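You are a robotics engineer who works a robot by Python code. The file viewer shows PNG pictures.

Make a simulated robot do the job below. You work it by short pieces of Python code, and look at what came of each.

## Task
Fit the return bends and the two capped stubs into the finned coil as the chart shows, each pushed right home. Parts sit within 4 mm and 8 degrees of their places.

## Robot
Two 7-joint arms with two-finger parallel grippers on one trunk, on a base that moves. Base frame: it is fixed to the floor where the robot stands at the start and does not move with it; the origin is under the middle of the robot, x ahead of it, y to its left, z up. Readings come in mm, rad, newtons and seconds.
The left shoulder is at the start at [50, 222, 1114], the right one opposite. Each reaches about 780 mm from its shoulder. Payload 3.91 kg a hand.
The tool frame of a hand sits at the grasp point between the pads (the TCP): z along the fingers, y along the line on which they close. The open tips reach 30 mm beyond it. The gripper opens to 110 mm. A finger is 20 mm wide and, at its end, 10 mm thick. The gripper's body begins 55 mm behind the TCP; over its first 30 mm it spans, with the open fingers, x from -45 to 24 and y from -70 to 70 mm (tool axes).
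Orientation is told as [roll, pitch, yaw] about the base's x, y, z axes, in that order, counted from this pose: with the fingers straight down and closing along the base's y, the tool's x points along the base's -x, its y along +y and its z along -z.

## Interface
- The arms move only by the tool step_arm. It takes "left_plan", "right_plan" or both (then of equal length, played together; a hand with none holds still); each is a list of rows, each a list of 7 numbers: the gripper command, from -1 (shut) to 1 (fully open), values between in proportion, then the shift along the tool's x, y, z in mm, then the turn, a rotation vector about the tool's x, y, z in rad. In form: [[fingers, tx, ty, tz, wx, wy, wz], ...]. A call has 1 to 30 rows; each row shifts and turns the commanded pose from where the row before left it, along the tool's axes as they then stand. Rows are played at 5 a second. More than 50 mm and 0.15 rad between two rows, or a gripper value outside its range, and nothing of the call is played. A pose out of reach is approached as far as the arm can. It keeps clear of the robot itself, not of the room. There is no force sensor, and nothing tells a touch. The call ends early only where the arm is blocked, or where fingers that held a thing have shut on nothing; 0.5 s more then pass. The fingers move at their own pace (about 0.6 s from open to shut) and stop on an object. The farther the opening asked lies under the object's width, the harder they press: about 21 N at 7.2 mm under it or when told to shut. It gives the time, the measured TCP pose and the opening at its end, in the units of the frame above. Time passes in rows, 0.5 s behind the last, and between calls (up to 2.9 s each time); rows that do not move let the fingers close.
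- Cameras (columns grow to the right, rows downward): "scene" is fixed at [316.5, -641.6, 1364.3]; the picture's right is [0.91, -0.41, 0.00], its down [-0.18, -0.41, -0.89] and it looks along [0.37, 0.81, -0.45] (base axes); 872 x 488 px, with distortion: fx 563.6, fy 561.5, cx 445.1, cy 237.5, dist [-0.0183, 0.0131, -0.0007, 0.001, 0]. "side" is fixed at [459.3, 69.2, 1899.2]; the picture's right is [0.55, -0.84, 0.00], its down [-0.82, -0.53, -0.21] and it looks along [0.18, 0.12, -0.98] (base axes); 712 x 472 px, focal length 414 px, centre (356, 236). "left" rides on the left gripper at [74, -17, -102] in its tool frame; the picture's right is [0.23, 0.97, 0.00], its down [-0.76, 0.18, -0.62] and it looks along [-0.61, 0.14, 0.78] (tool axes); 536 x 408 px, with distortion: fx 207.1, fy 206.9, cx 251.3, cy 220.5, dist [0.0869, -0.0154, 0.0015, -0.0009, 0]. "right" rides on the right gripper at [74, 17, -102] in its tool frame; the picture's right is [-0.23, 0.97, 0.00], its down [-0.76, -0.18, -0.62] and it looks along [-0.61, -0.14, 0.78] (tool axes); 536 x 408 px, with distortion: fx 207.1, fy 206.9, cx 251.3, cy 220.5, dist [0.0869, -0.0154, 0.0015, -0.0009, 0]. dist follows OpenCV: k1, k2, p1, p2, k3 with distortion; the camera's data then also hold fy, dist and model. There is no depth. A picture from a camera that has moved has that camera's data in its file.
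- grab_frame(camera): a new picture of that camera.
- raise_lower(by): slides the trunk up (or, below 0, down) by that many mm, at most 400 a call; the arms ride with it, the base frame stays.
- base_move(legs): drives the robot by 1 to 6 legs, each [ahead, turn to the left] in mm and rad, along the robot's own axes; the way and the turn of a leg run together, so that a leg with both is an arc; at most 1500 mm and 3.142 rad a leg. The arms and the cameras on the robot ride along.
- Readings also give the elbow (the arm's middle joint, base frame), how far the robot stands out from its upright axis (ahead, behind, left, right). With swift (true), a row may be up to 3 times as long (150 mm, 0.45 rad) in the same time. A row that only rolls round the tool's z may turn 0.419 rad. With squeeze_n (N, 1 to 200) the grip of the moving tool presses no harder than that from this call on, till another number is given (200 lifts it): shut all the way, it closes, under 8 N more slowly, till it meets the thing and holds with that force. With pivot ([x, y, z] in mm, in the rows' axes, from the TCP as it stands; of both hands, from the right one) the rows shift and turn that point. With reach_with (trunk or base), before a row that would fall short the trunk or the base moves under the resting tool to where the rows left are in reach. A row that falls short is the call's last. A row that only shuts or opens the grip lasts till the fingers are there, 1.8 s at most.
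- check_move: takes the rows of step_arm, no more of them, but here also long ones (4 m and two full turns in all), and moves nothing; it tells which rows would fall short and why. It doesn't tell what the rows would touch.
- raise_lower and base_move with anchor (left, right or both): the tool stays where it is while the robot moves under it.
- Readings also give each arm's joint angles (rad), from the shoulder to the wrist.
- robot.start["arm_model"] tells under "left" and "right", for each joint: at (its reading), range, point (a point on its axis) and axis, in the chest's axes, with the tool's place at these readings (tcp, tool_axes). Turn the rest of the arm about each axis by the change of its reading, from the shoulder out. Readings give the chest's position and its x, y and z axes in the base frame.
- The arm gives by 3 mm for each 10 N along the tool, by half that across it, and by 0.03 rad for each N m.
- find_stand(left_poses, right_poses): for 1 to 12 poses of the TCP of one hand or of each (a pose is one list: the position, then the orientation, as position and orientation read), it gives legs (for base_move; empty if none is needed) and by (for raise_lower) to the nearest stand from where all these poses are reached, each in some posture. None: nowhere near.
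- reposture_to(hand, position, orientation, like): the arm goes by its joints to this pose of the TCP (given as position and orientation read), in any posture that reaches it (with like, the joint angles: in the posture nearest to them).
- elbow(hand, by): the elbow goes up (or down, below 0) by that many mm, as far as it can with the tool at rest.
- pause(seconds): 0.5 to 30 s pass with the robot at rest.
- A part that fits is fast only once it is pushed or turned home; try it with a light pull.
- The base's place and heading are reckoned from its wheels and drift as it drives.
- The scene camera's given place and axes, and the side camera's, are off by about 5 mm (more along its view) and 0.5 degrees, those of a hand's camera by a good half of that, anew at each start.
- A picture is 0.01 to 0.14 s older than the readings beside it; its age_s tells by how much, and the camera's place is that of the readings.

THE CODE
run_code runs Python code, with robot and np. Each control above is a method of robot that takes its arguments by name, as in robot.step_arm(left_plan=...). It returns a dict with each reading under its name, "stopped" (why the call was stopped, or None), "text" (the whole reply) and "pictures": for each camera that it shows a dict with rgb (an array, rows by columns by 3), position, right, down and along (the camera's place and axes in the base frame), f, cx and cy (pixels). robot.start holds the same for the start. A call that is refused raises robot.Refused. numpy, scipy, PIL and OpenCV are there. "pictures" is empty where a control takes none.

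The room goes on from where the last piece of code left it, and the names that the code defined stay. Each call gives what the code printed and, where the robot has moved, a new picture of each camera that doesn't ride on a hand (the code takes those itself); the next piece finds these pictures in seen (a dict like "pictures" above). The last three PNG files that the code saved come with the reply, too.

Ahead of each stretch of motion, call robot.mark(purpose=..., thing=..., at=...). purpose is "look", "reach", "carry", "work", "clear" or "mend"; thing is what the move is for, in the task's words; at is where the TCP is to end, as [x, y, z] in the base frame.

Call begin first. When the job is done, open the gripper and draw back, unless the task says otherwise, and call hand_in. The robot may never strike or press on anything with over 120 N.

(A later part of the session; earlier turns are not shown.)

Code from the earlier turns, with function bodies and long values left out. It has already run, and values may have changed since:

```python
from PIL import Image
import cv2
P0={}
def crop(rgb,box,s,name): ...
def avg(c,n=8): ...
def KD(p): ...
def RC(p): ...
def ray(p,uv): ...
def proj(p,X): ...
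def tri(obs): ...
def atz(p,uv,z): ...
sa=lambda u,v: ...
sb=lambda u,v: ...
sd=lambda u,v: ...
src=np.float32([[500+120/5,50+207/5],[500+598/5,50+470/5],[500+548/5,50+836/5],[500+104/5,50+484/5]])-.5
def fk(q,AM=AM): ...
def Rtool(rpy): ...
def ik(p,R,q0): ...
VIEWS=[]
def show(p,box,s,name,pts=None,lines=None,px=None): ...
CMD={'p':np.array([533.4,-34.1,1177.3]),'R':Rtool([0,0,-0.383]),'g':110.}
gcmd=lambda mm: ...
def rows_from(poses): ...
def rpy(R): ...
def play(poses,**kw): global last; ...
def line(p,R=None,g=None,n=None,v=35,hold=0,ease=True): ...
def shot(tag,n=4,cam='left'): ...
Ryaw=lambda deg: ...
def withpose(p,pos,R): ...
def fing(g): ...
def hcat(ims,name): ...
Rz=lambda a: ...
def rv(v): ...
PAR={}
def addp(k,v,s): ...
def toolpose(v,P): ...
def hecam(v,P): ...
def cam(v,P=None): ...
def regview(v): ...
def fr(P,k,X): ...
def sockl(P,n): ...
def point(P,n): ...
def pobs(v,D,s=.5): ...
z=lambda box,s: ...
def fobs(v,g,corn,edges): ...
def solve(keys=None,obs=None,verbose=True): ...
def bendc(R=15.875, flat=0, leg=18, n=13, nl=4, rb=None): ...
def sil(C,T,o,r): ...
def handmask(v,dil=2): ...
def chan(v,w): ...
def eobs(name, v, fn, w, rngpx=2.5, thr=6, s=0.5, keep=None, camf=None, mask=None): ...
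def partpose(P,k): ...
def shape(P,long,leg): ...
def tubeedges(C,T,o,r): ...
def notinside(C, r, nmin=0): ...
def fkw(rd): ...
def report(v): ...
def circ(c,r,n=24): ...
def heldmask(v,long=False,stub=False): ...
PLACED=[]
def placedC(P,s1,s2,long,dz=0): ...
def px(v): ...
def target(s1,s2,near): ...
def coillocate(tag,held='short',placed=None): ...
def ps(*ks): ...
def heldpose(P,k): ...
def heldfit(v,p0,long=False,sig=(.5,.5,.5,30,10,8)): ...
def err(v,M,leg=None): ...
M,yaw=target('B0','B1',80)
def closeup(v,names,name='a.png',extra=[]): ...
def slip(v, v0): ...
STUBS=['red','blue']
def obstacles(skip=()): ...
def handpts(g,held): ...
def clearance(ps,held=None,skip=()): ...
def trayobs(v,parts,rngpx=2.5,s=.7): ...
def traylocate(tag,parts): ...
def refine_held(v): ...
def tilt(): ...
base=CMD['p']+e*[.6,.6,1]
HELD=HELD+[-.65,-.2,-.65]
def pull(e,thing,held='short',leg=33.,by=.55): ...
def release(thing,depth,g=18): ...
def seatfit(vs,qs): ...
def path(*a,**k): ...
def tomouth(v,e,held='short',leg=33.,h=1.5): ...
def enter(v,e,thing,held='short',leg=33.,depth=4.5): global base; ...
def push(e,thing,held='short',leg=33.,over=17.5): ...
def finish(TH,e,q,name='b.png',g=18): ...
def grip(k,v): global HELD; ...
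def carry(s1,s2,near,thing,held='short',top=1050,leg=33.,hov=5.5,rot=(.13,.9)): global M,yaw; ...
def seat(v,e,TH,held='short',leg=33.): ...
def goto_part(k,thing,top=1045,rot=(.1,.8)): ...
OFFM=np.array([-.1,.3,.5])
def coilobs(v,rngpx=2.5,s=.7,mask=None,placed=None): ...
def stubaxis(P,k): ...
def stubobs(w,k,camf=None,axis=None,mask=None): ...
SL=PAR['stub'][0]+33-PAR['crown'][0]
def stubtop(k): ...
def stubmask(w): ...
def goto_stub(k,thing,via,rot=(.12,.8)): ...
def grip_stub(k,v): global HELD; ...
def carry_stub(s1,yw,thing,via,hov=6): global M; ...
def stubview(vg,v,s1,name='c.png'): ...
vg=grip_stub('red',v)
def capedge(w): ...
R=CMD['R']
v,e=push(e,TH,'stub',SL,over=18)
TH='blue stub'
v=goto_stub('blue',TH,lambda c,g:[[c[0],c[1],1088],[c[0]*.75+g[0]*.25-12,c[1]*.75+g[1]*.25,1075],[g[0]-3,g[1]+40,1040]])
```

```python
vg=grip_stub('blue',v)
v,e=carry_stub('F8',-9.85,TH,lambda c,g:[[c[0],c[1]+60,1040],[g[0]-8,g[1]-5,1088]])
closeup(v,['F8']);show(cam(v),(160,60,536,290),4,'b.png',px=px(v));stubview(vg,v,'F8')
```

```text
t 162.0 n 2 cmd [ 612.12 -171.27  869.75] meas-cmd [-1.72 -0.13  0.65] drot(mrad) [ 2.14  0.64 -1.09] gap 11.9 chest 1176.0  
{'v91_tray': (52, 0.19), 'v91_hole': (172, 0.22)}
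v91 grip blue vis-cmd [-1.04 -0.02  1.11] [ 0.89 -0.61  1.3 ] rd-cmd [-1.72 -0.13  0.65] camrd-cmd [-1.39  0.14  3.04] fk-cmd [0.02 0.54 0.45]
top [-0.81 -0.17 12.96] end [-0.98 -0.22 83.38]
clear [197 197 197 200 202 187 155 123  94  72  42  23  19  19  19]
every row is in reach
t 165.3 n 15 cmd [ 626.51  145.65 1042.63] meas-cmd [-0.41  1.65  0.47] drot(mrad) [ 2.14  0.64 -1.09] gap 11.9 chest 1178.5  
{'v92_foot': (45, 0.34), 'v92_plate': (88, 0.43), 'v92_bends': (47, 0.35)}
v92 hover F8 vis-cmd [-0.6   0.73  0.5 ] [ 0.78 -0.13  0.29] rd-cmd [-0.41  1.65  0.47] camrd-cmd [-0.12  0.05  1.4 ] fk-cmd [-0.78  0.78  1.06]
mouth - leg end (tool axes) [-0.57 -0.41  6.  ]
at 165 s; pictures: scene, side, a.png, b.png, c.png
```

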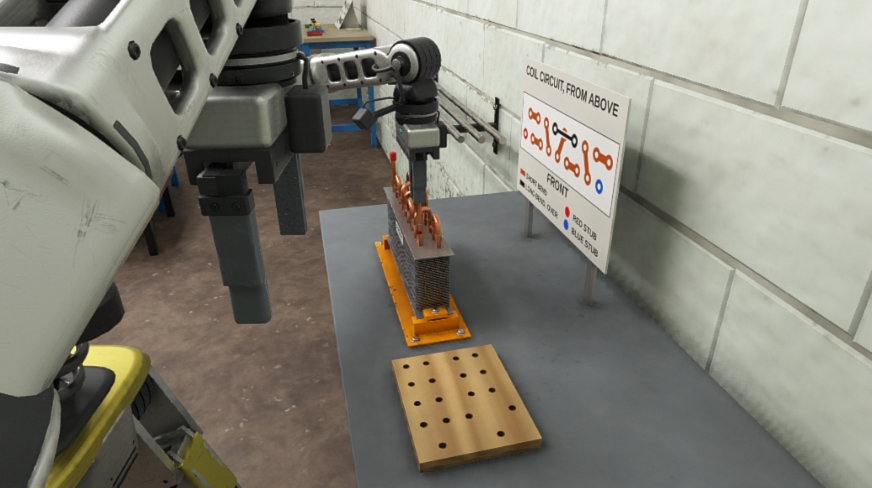

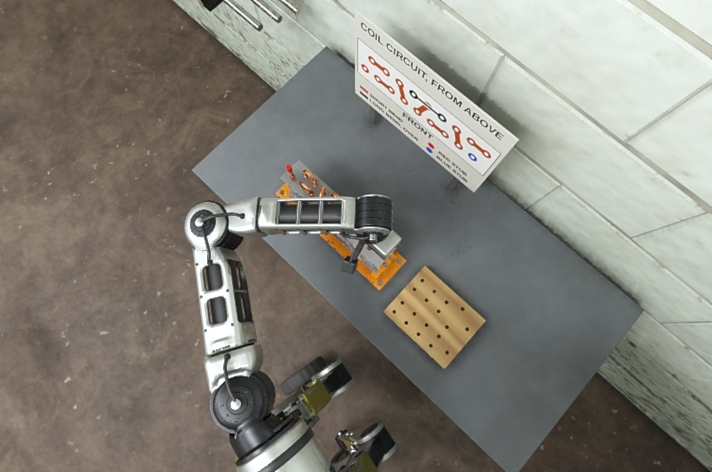

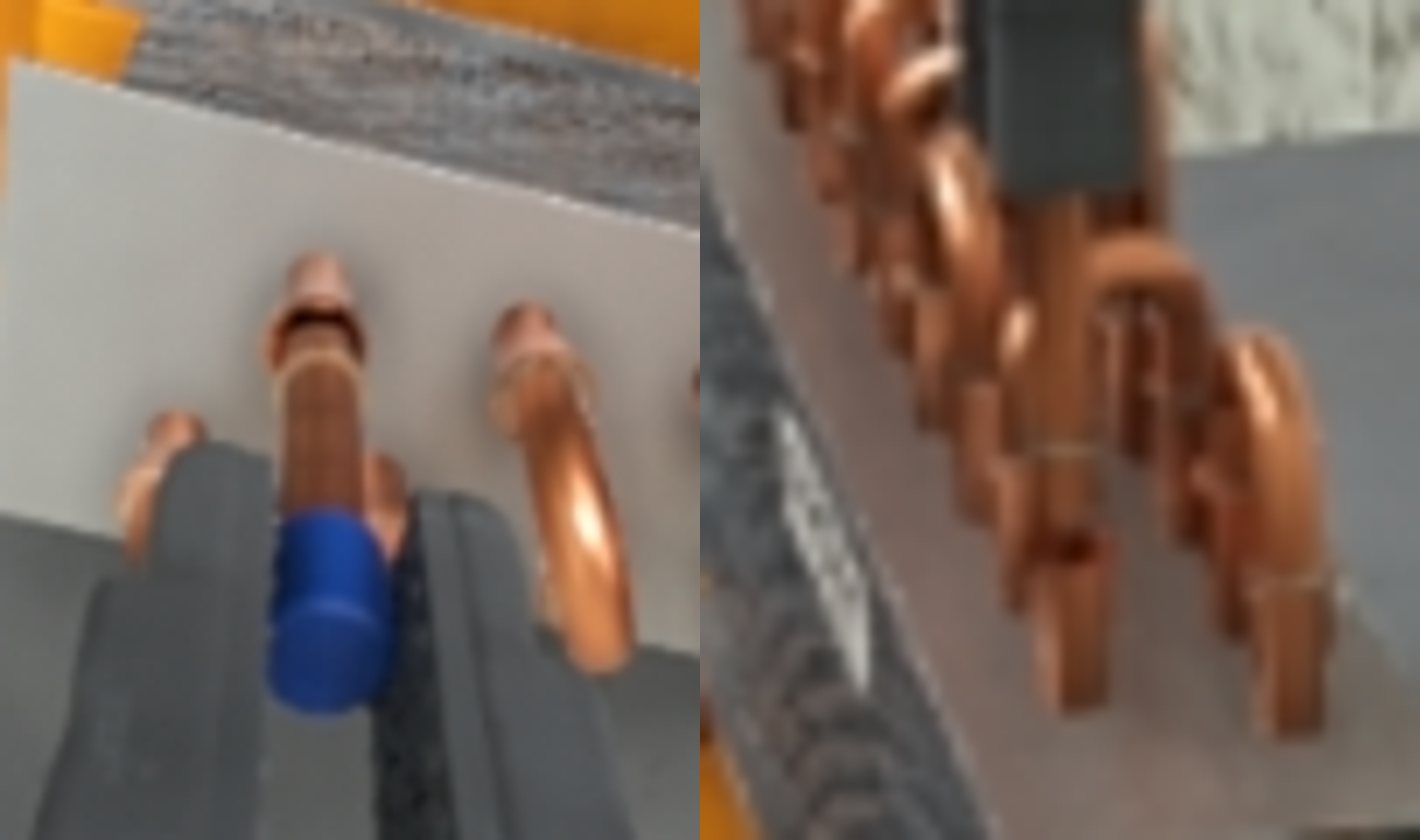

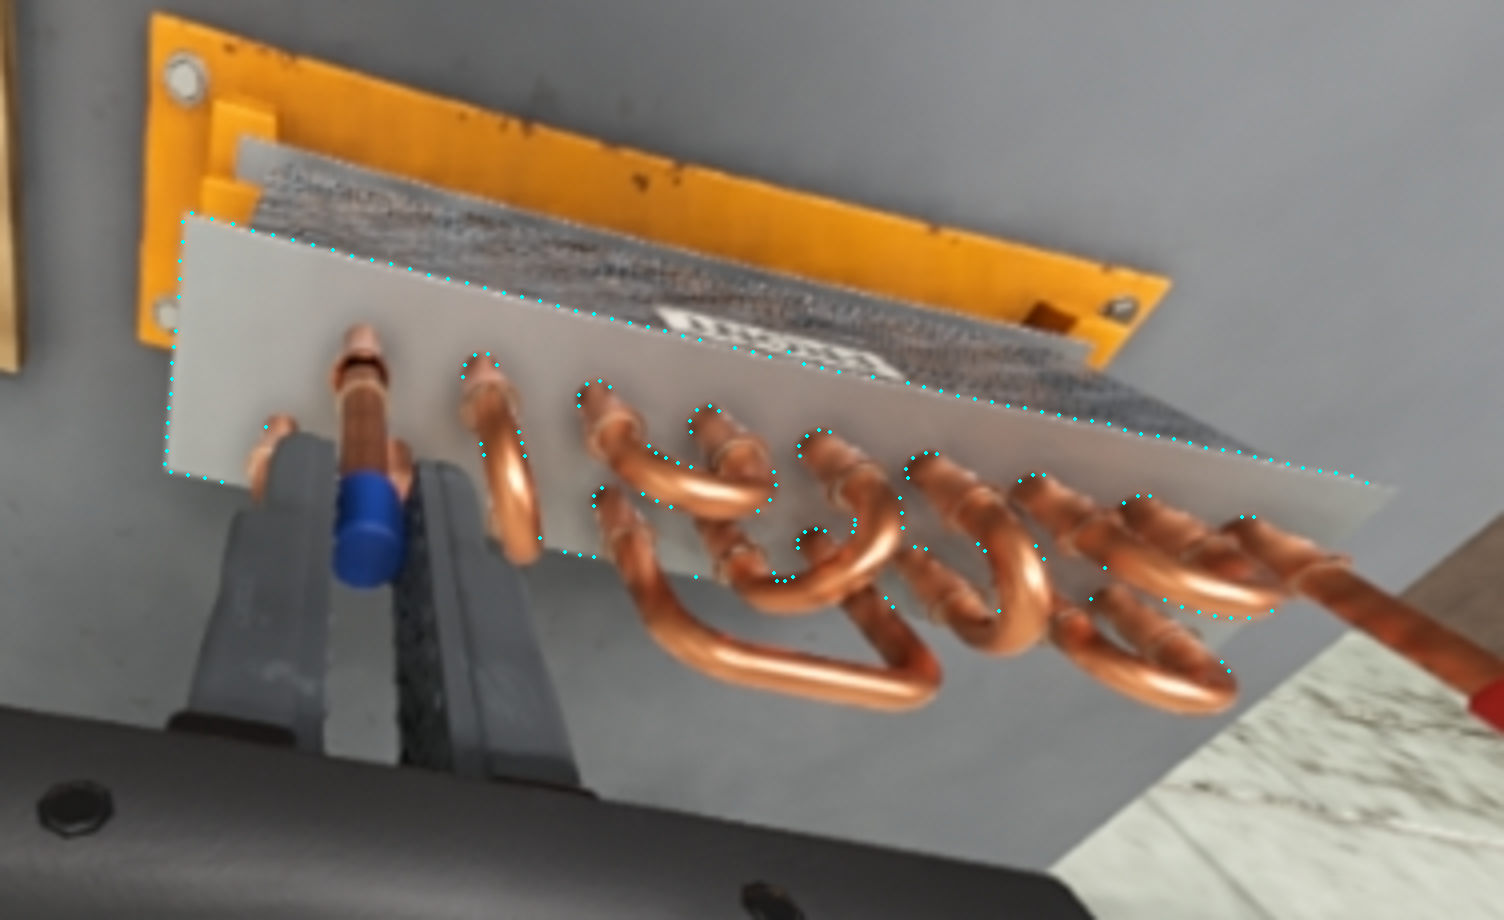

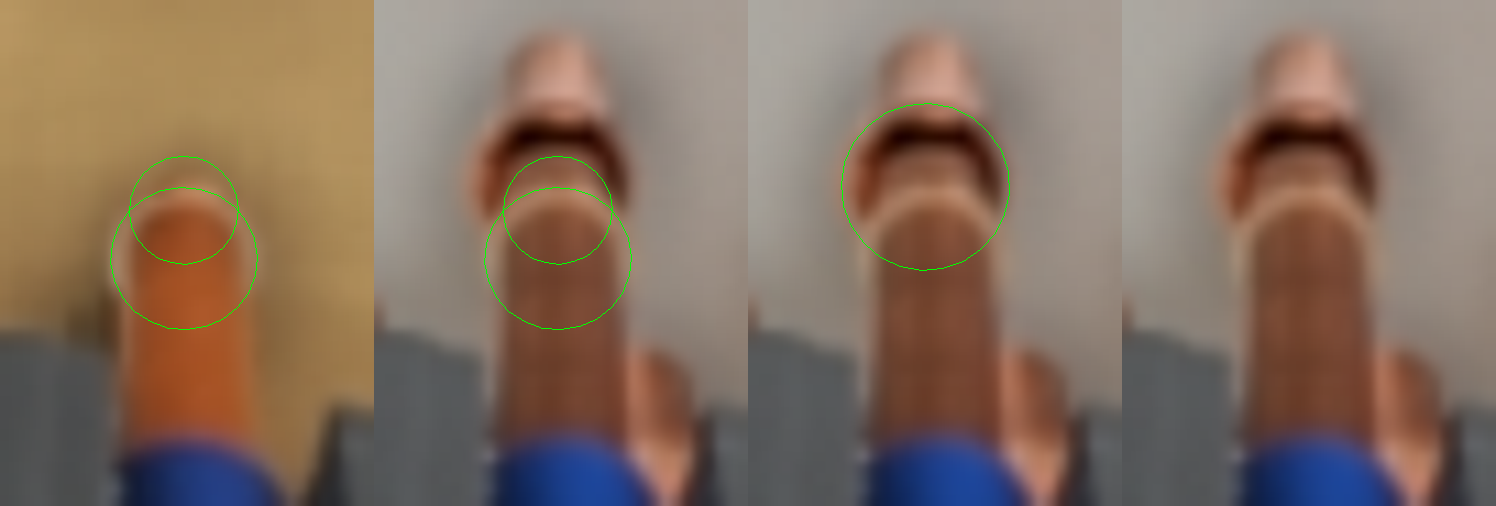

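```python
HELD[:2]=[-.85,-.25];e=err(v,M,SL)
def capedge(w):
    p=chan(w,[-1,0,1])[192:215,249:255].mean(1);g=p[:-1]-p[1:];k=g.argmax();ii=np.arange(max(0,k-2),min(len(g),k+3));wt=np.clip(g[ii],0,None);return round(192.5+(ii*wt).sum()/wt.sum(),2)
c0=capedge(v)
v,e=enter(v,e,TH,'stub',SL);print(c0,capedge(v))
assert e[2]>2.6 and np.linalg.norm(e[:2])<1.4 and abs(capedge(v)-c0)<1
v,e=push(e,TH,'stub',SL,over=18);print(capedge(v))
assert 9.2<e[2]<11.3 and abs(capedge(v)-c0)<1
vr=finish(TH,e,('F8',None,False),g=27)
c=CMD['p'];goal=np.array([600,200,1150.])
ps=path([c+[0,0,85],goal],g=110,gfrom=.4);cl=clearance(ps);assert cl.min()>2
robot.mark(purpose='clear',thing='finned coil',at=list(map(float,goal)))
play(ps)
vf=coillocate('final',held=None)
show(vf,(150,80,480,260),4,'a.png')
scf=shot('x',cam='scene');scf['id']='scene';show(scf,(370,140,470,270),8,'c.png')
```

```text
mouth - leg end (tool axes) [-0.7  -0.38  6.  ]
t 166.7 n 5 cmd [ 626.86  145.4  1032.13] meas-cmd [-0.76 -0.1  -0.53] drot(mrad) [ 2.75 -7.58  1.93] gap 11.9 chest 1178.5  
chest tilt [0.1 0. ]
{'v93_foot': (44, 0.38), 'v93_plate': (93, 0.33), 'v93_bends': (42, 0.3)}
v93 entered vis-cmd [-1.03  0.35  0.33] [ 2.11 -6.31  0.84] rd-cmd [-0.76 -0.1  -0.53] camrd-cmd [0.07 0.82 0.88] fk-cmd [-1.19  0.21  0.9 ]
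mouth - leg end (tool axes) [-0.21  0.08 -4.67]
206.47 206.47
t 167.9 n 5 cmd [ 626.86  145.4  1018.63] meas-cmd [-0.46 -1.1   8.97] drot(mrad) [ 4.72 -7.92  0.94] gap 11.9 chest 1177.0  
chest tilt [-1.3 -0.3]
{'v94_foot': (42, 0.38), 'v94_plate': (93, 0.29), 'v94_bends': (44, 0.37)}
v94 pushed vis-cmd [-1.52 -0.22  8.19] [ 2.28 -6.54  1.33] rd-cmd [-0.46 -1.1   8.97] camrd-cmd [-0.98  0.48  8.83] fk-cmd [-0.91 -1.45  6.9 ]
mouth - leg end (tool axes) [ -0.61   0.73 -10.3 ]
205.72
t 169.0 n 3 cmd [ 626.86  145.4  1025.63] meas-cmd [-1.56  0.1   1.87] drot(mrad) [-1.16 -0.81 -1.09] gap 27.2 chest 1176.6  
{'v95_foot': (44, 0.39), 'v95_plate': (88, 0.28), 'v95_bends': (38, 0.31)}
v95 released vis-cmd [-1.88  1.    1.33] [-1.57 -0.67 -0.2 ] rd-cmd [-1.56  0.1   1.87] camrd-cmd [-2.54  1.97  2.31] fk-cmd [-2.13  0.4   0.09]
clear [  6   6  46  62  79  93 100]
t 170.8 n 7 cmd [ 600.  200. 1150.] meas-cmd [-2.1 -0.3  0.4] drot(mrad) [-0.64  2.14 -1.08] gap 110.2 chest 1177.0  
{'v96_foot': (48, 0.25), 'v96_plate': (104, 0.29), 'v96_bends': (78, 0.33)}
v96 final vis-cmd [-1.63  0.48  0.43] [-0.01  2.18 -1.13] rd-cmd [-2.1 -0.3  0.4] camrd-cmd [-0.98 -0.84  0.32] fk-cmd [-1.61  0.22 -1.27]
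at 171 s; pictures: scene, side, b.png, a.png, c.png
```

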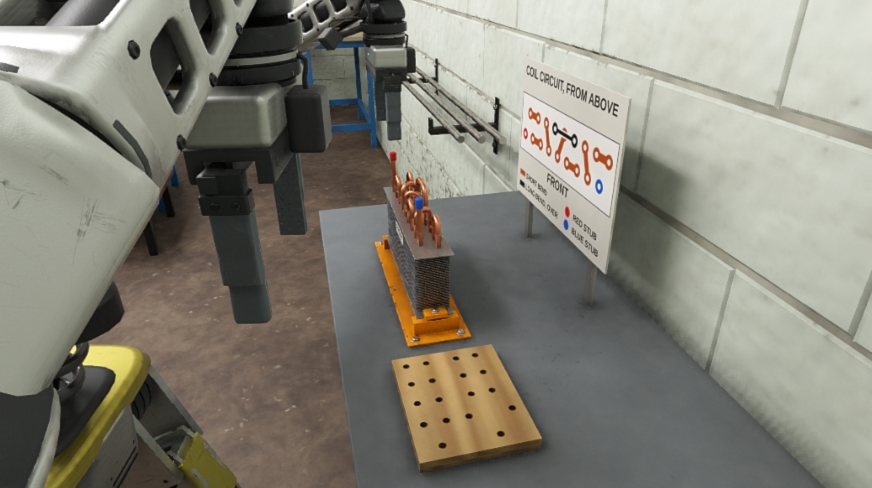

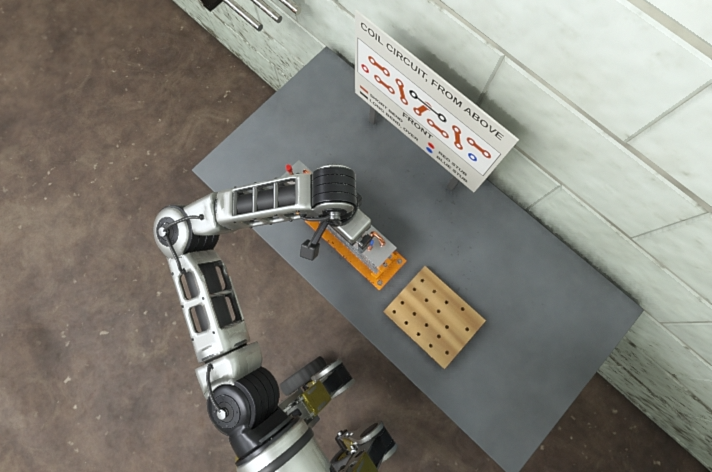

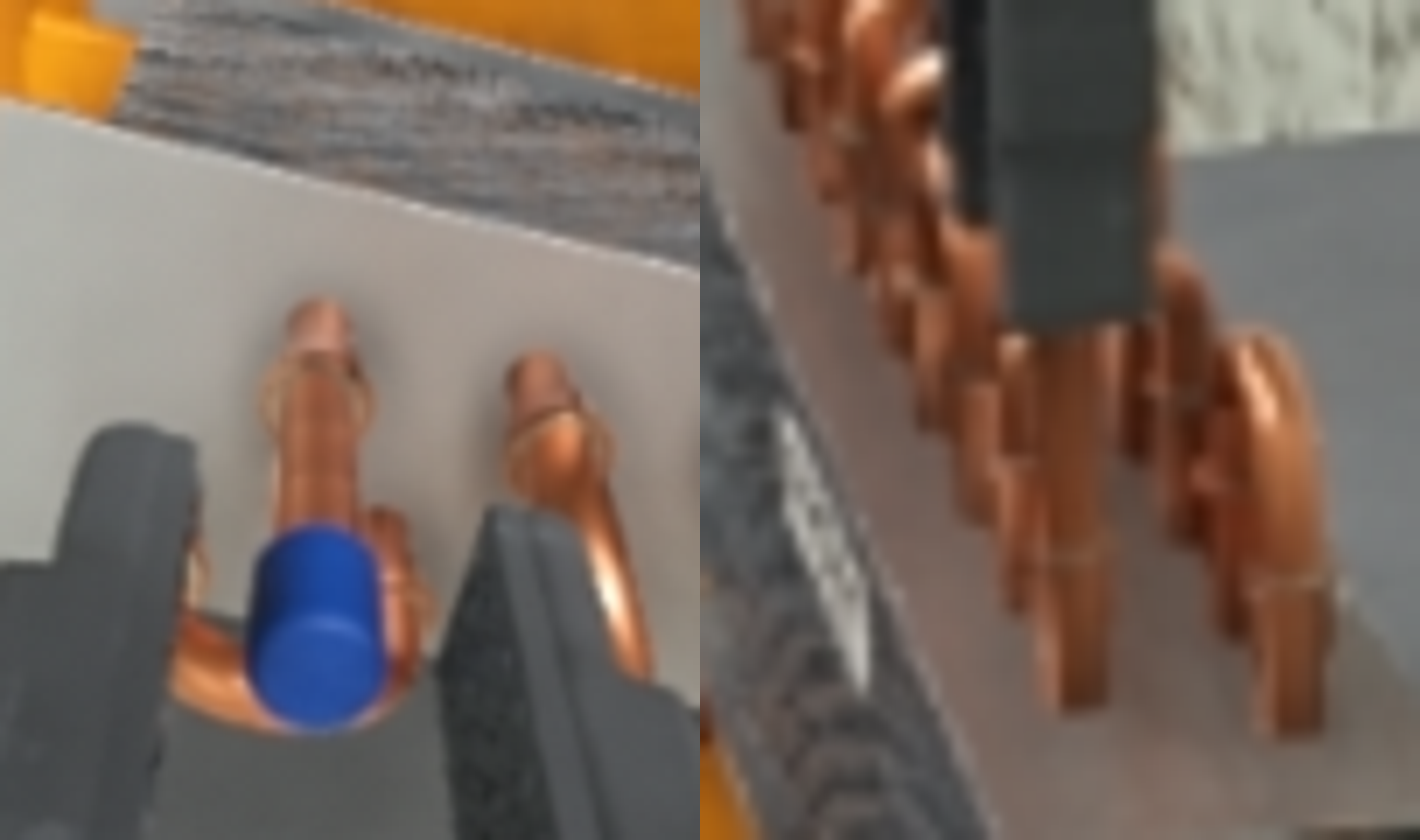

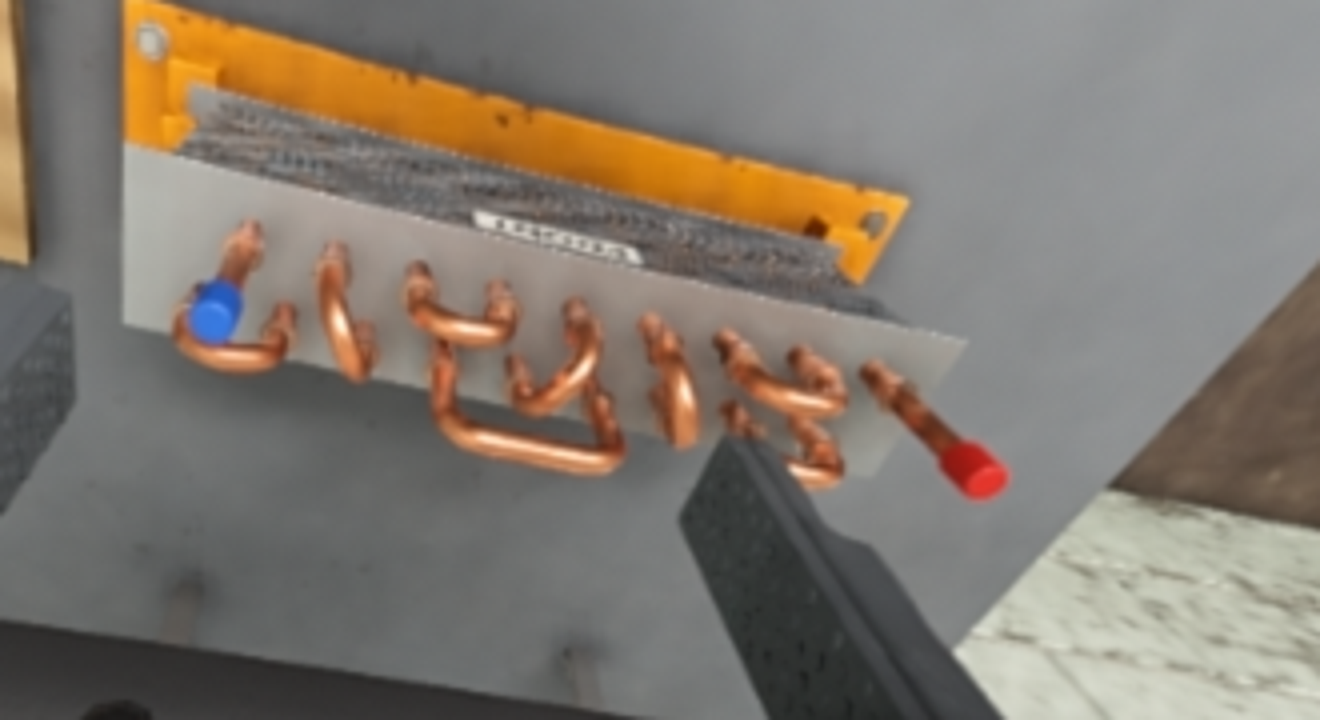

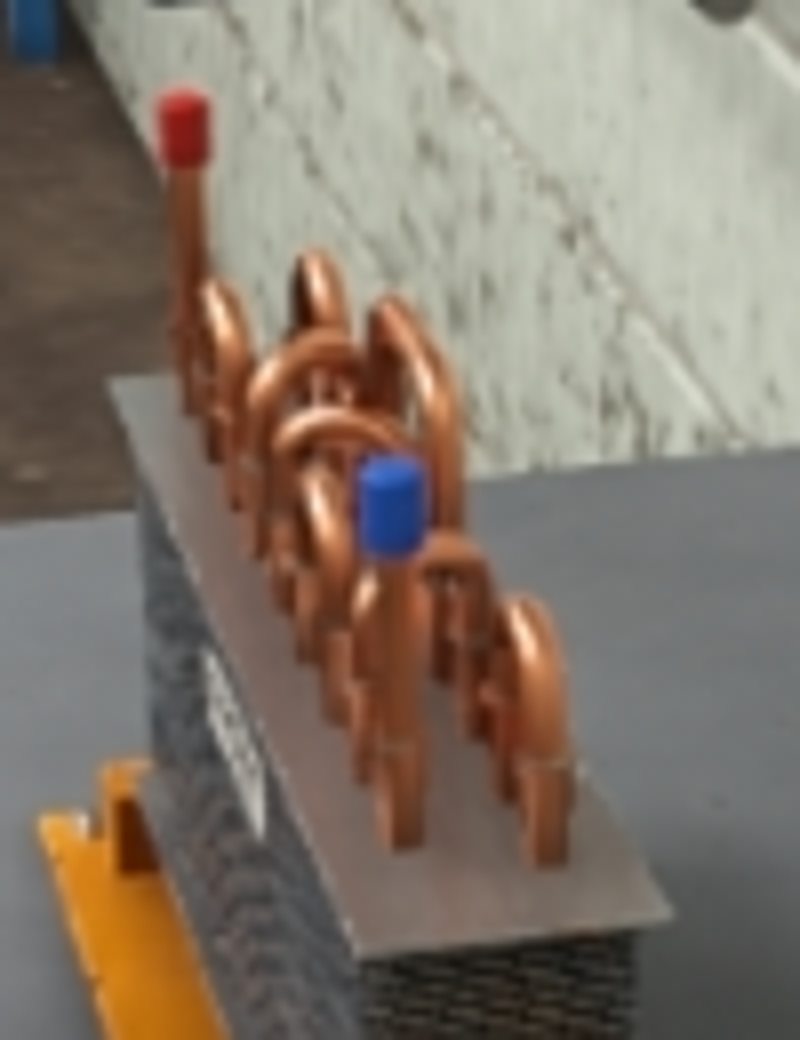

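```python
seatfit([vf,VIEWS[92],VIEWS[95]],[q for q in PLACED if q[1]])
for k,n in(('red','F0'),('blue','F8')):
    addp('ss',np.zeros(3),[4,100,100]);ax=lambda P,n=n:(point(P,n)+[0,0,P['ss'][0]-.9],np.array([P['ss'][1]/1000,P['ss'][2]/1000,1]))
    for it in range(2):
        nm=[o for w in(vf,scf,VIEWS[95]) for o in stubobs(w,k,axis=ax) if o.endswith('c')];solve(['ss'],nm,verbose=False)
    print(k,PAR['ss'])
L=[placedC(PAR,*q)[0] for q in PLACED]
a=show(cam(vf),(170,100,420,215),4,None,lines=L).rotate(180)
b=Image.fromarray(cv2.warpPerspective(P0['scene']['rgb'],cv2.getPerspectiveTransform(src,np.float32([[20,20],[980,20],[980,260],[20,260]])),(1000,340),flags=cv2.INTER_CUBIC))
o=Image.new('RGB',(1000,800));o.paste(a,(0,0));o.paste(b,(0,460));o.save('a.png')
```

```text
('B0', 'B1', False) seat [-0.02 -8.06  1.09] +- [ 0.32  8.42 26.53]
{'S0': (7, 0.77), 'S1': (27, 0.37), 'S2': (27, 0.23)}
('F1', 'F2', False) seat [  0.33   4.08 -14.17] +- [ 0.37  7.82 26.01]
{'S0': (25, 0.49), 'S1': (14, 0.39), 'S2': (15, 0.43)}
('F3', 'B2', False) seat [ 0.06 -6.51 23.21] +- [ 0.36  9.22 20.43]
{'S0': (27, 0.65), 'S1': (30, 0.53), 'S2': (30, 0.75)}
('F4', 'B4', False) seat [  0.32   4.44 -18.64] +- [ 0.44 16.09  7.82]
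{'S0': (28, 0.7), 'S1': (39, 0.4), 'S2': (34, 0.32)}
('F5', 'F6', False) seat [-0.08  3.64 -0.88] +- [ 0.57 10.37 20.2 ]
{'S0': (30, 0.74), 'S1': (27, 0.51), 'S2': (28, 0.39)}
('F7', 'B6', False) seat [  0.18  -5.36 -19.33] +- [ 0.92  4.86 25.41]
{'S0': (28, 0.55), 'S1': (19, 0.55), 'S2': (7, 0.7)}
('B7', 'B8', False) seat [ 0.57  0.39 19.98] +- [ 1.18 26.25 17.72]
{'S0': (34, 0.62), 'S2': (10, 0.57)}
('B3', 'B5', True) seat [ 0.27 -3.42 -0.11] +- [0.29 4.42 6.67]
{'S0': (51, 0.47), 'S1': (49, 0.34), 'S2': (51, 0.44)}
red [ 0.6  -3.66 -2.69]
blue [ 0.58 -7.81  1.49]
at 171 s; pictures: a.png
```

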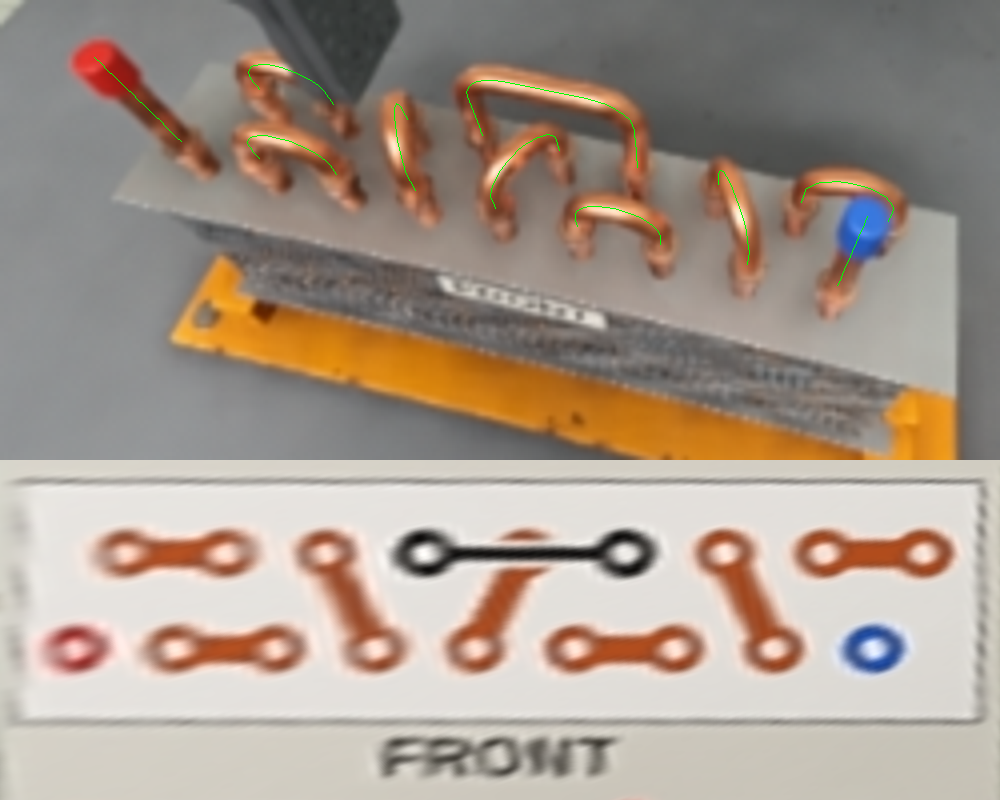

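Request:
hand_in()

```text
Handed in.
```

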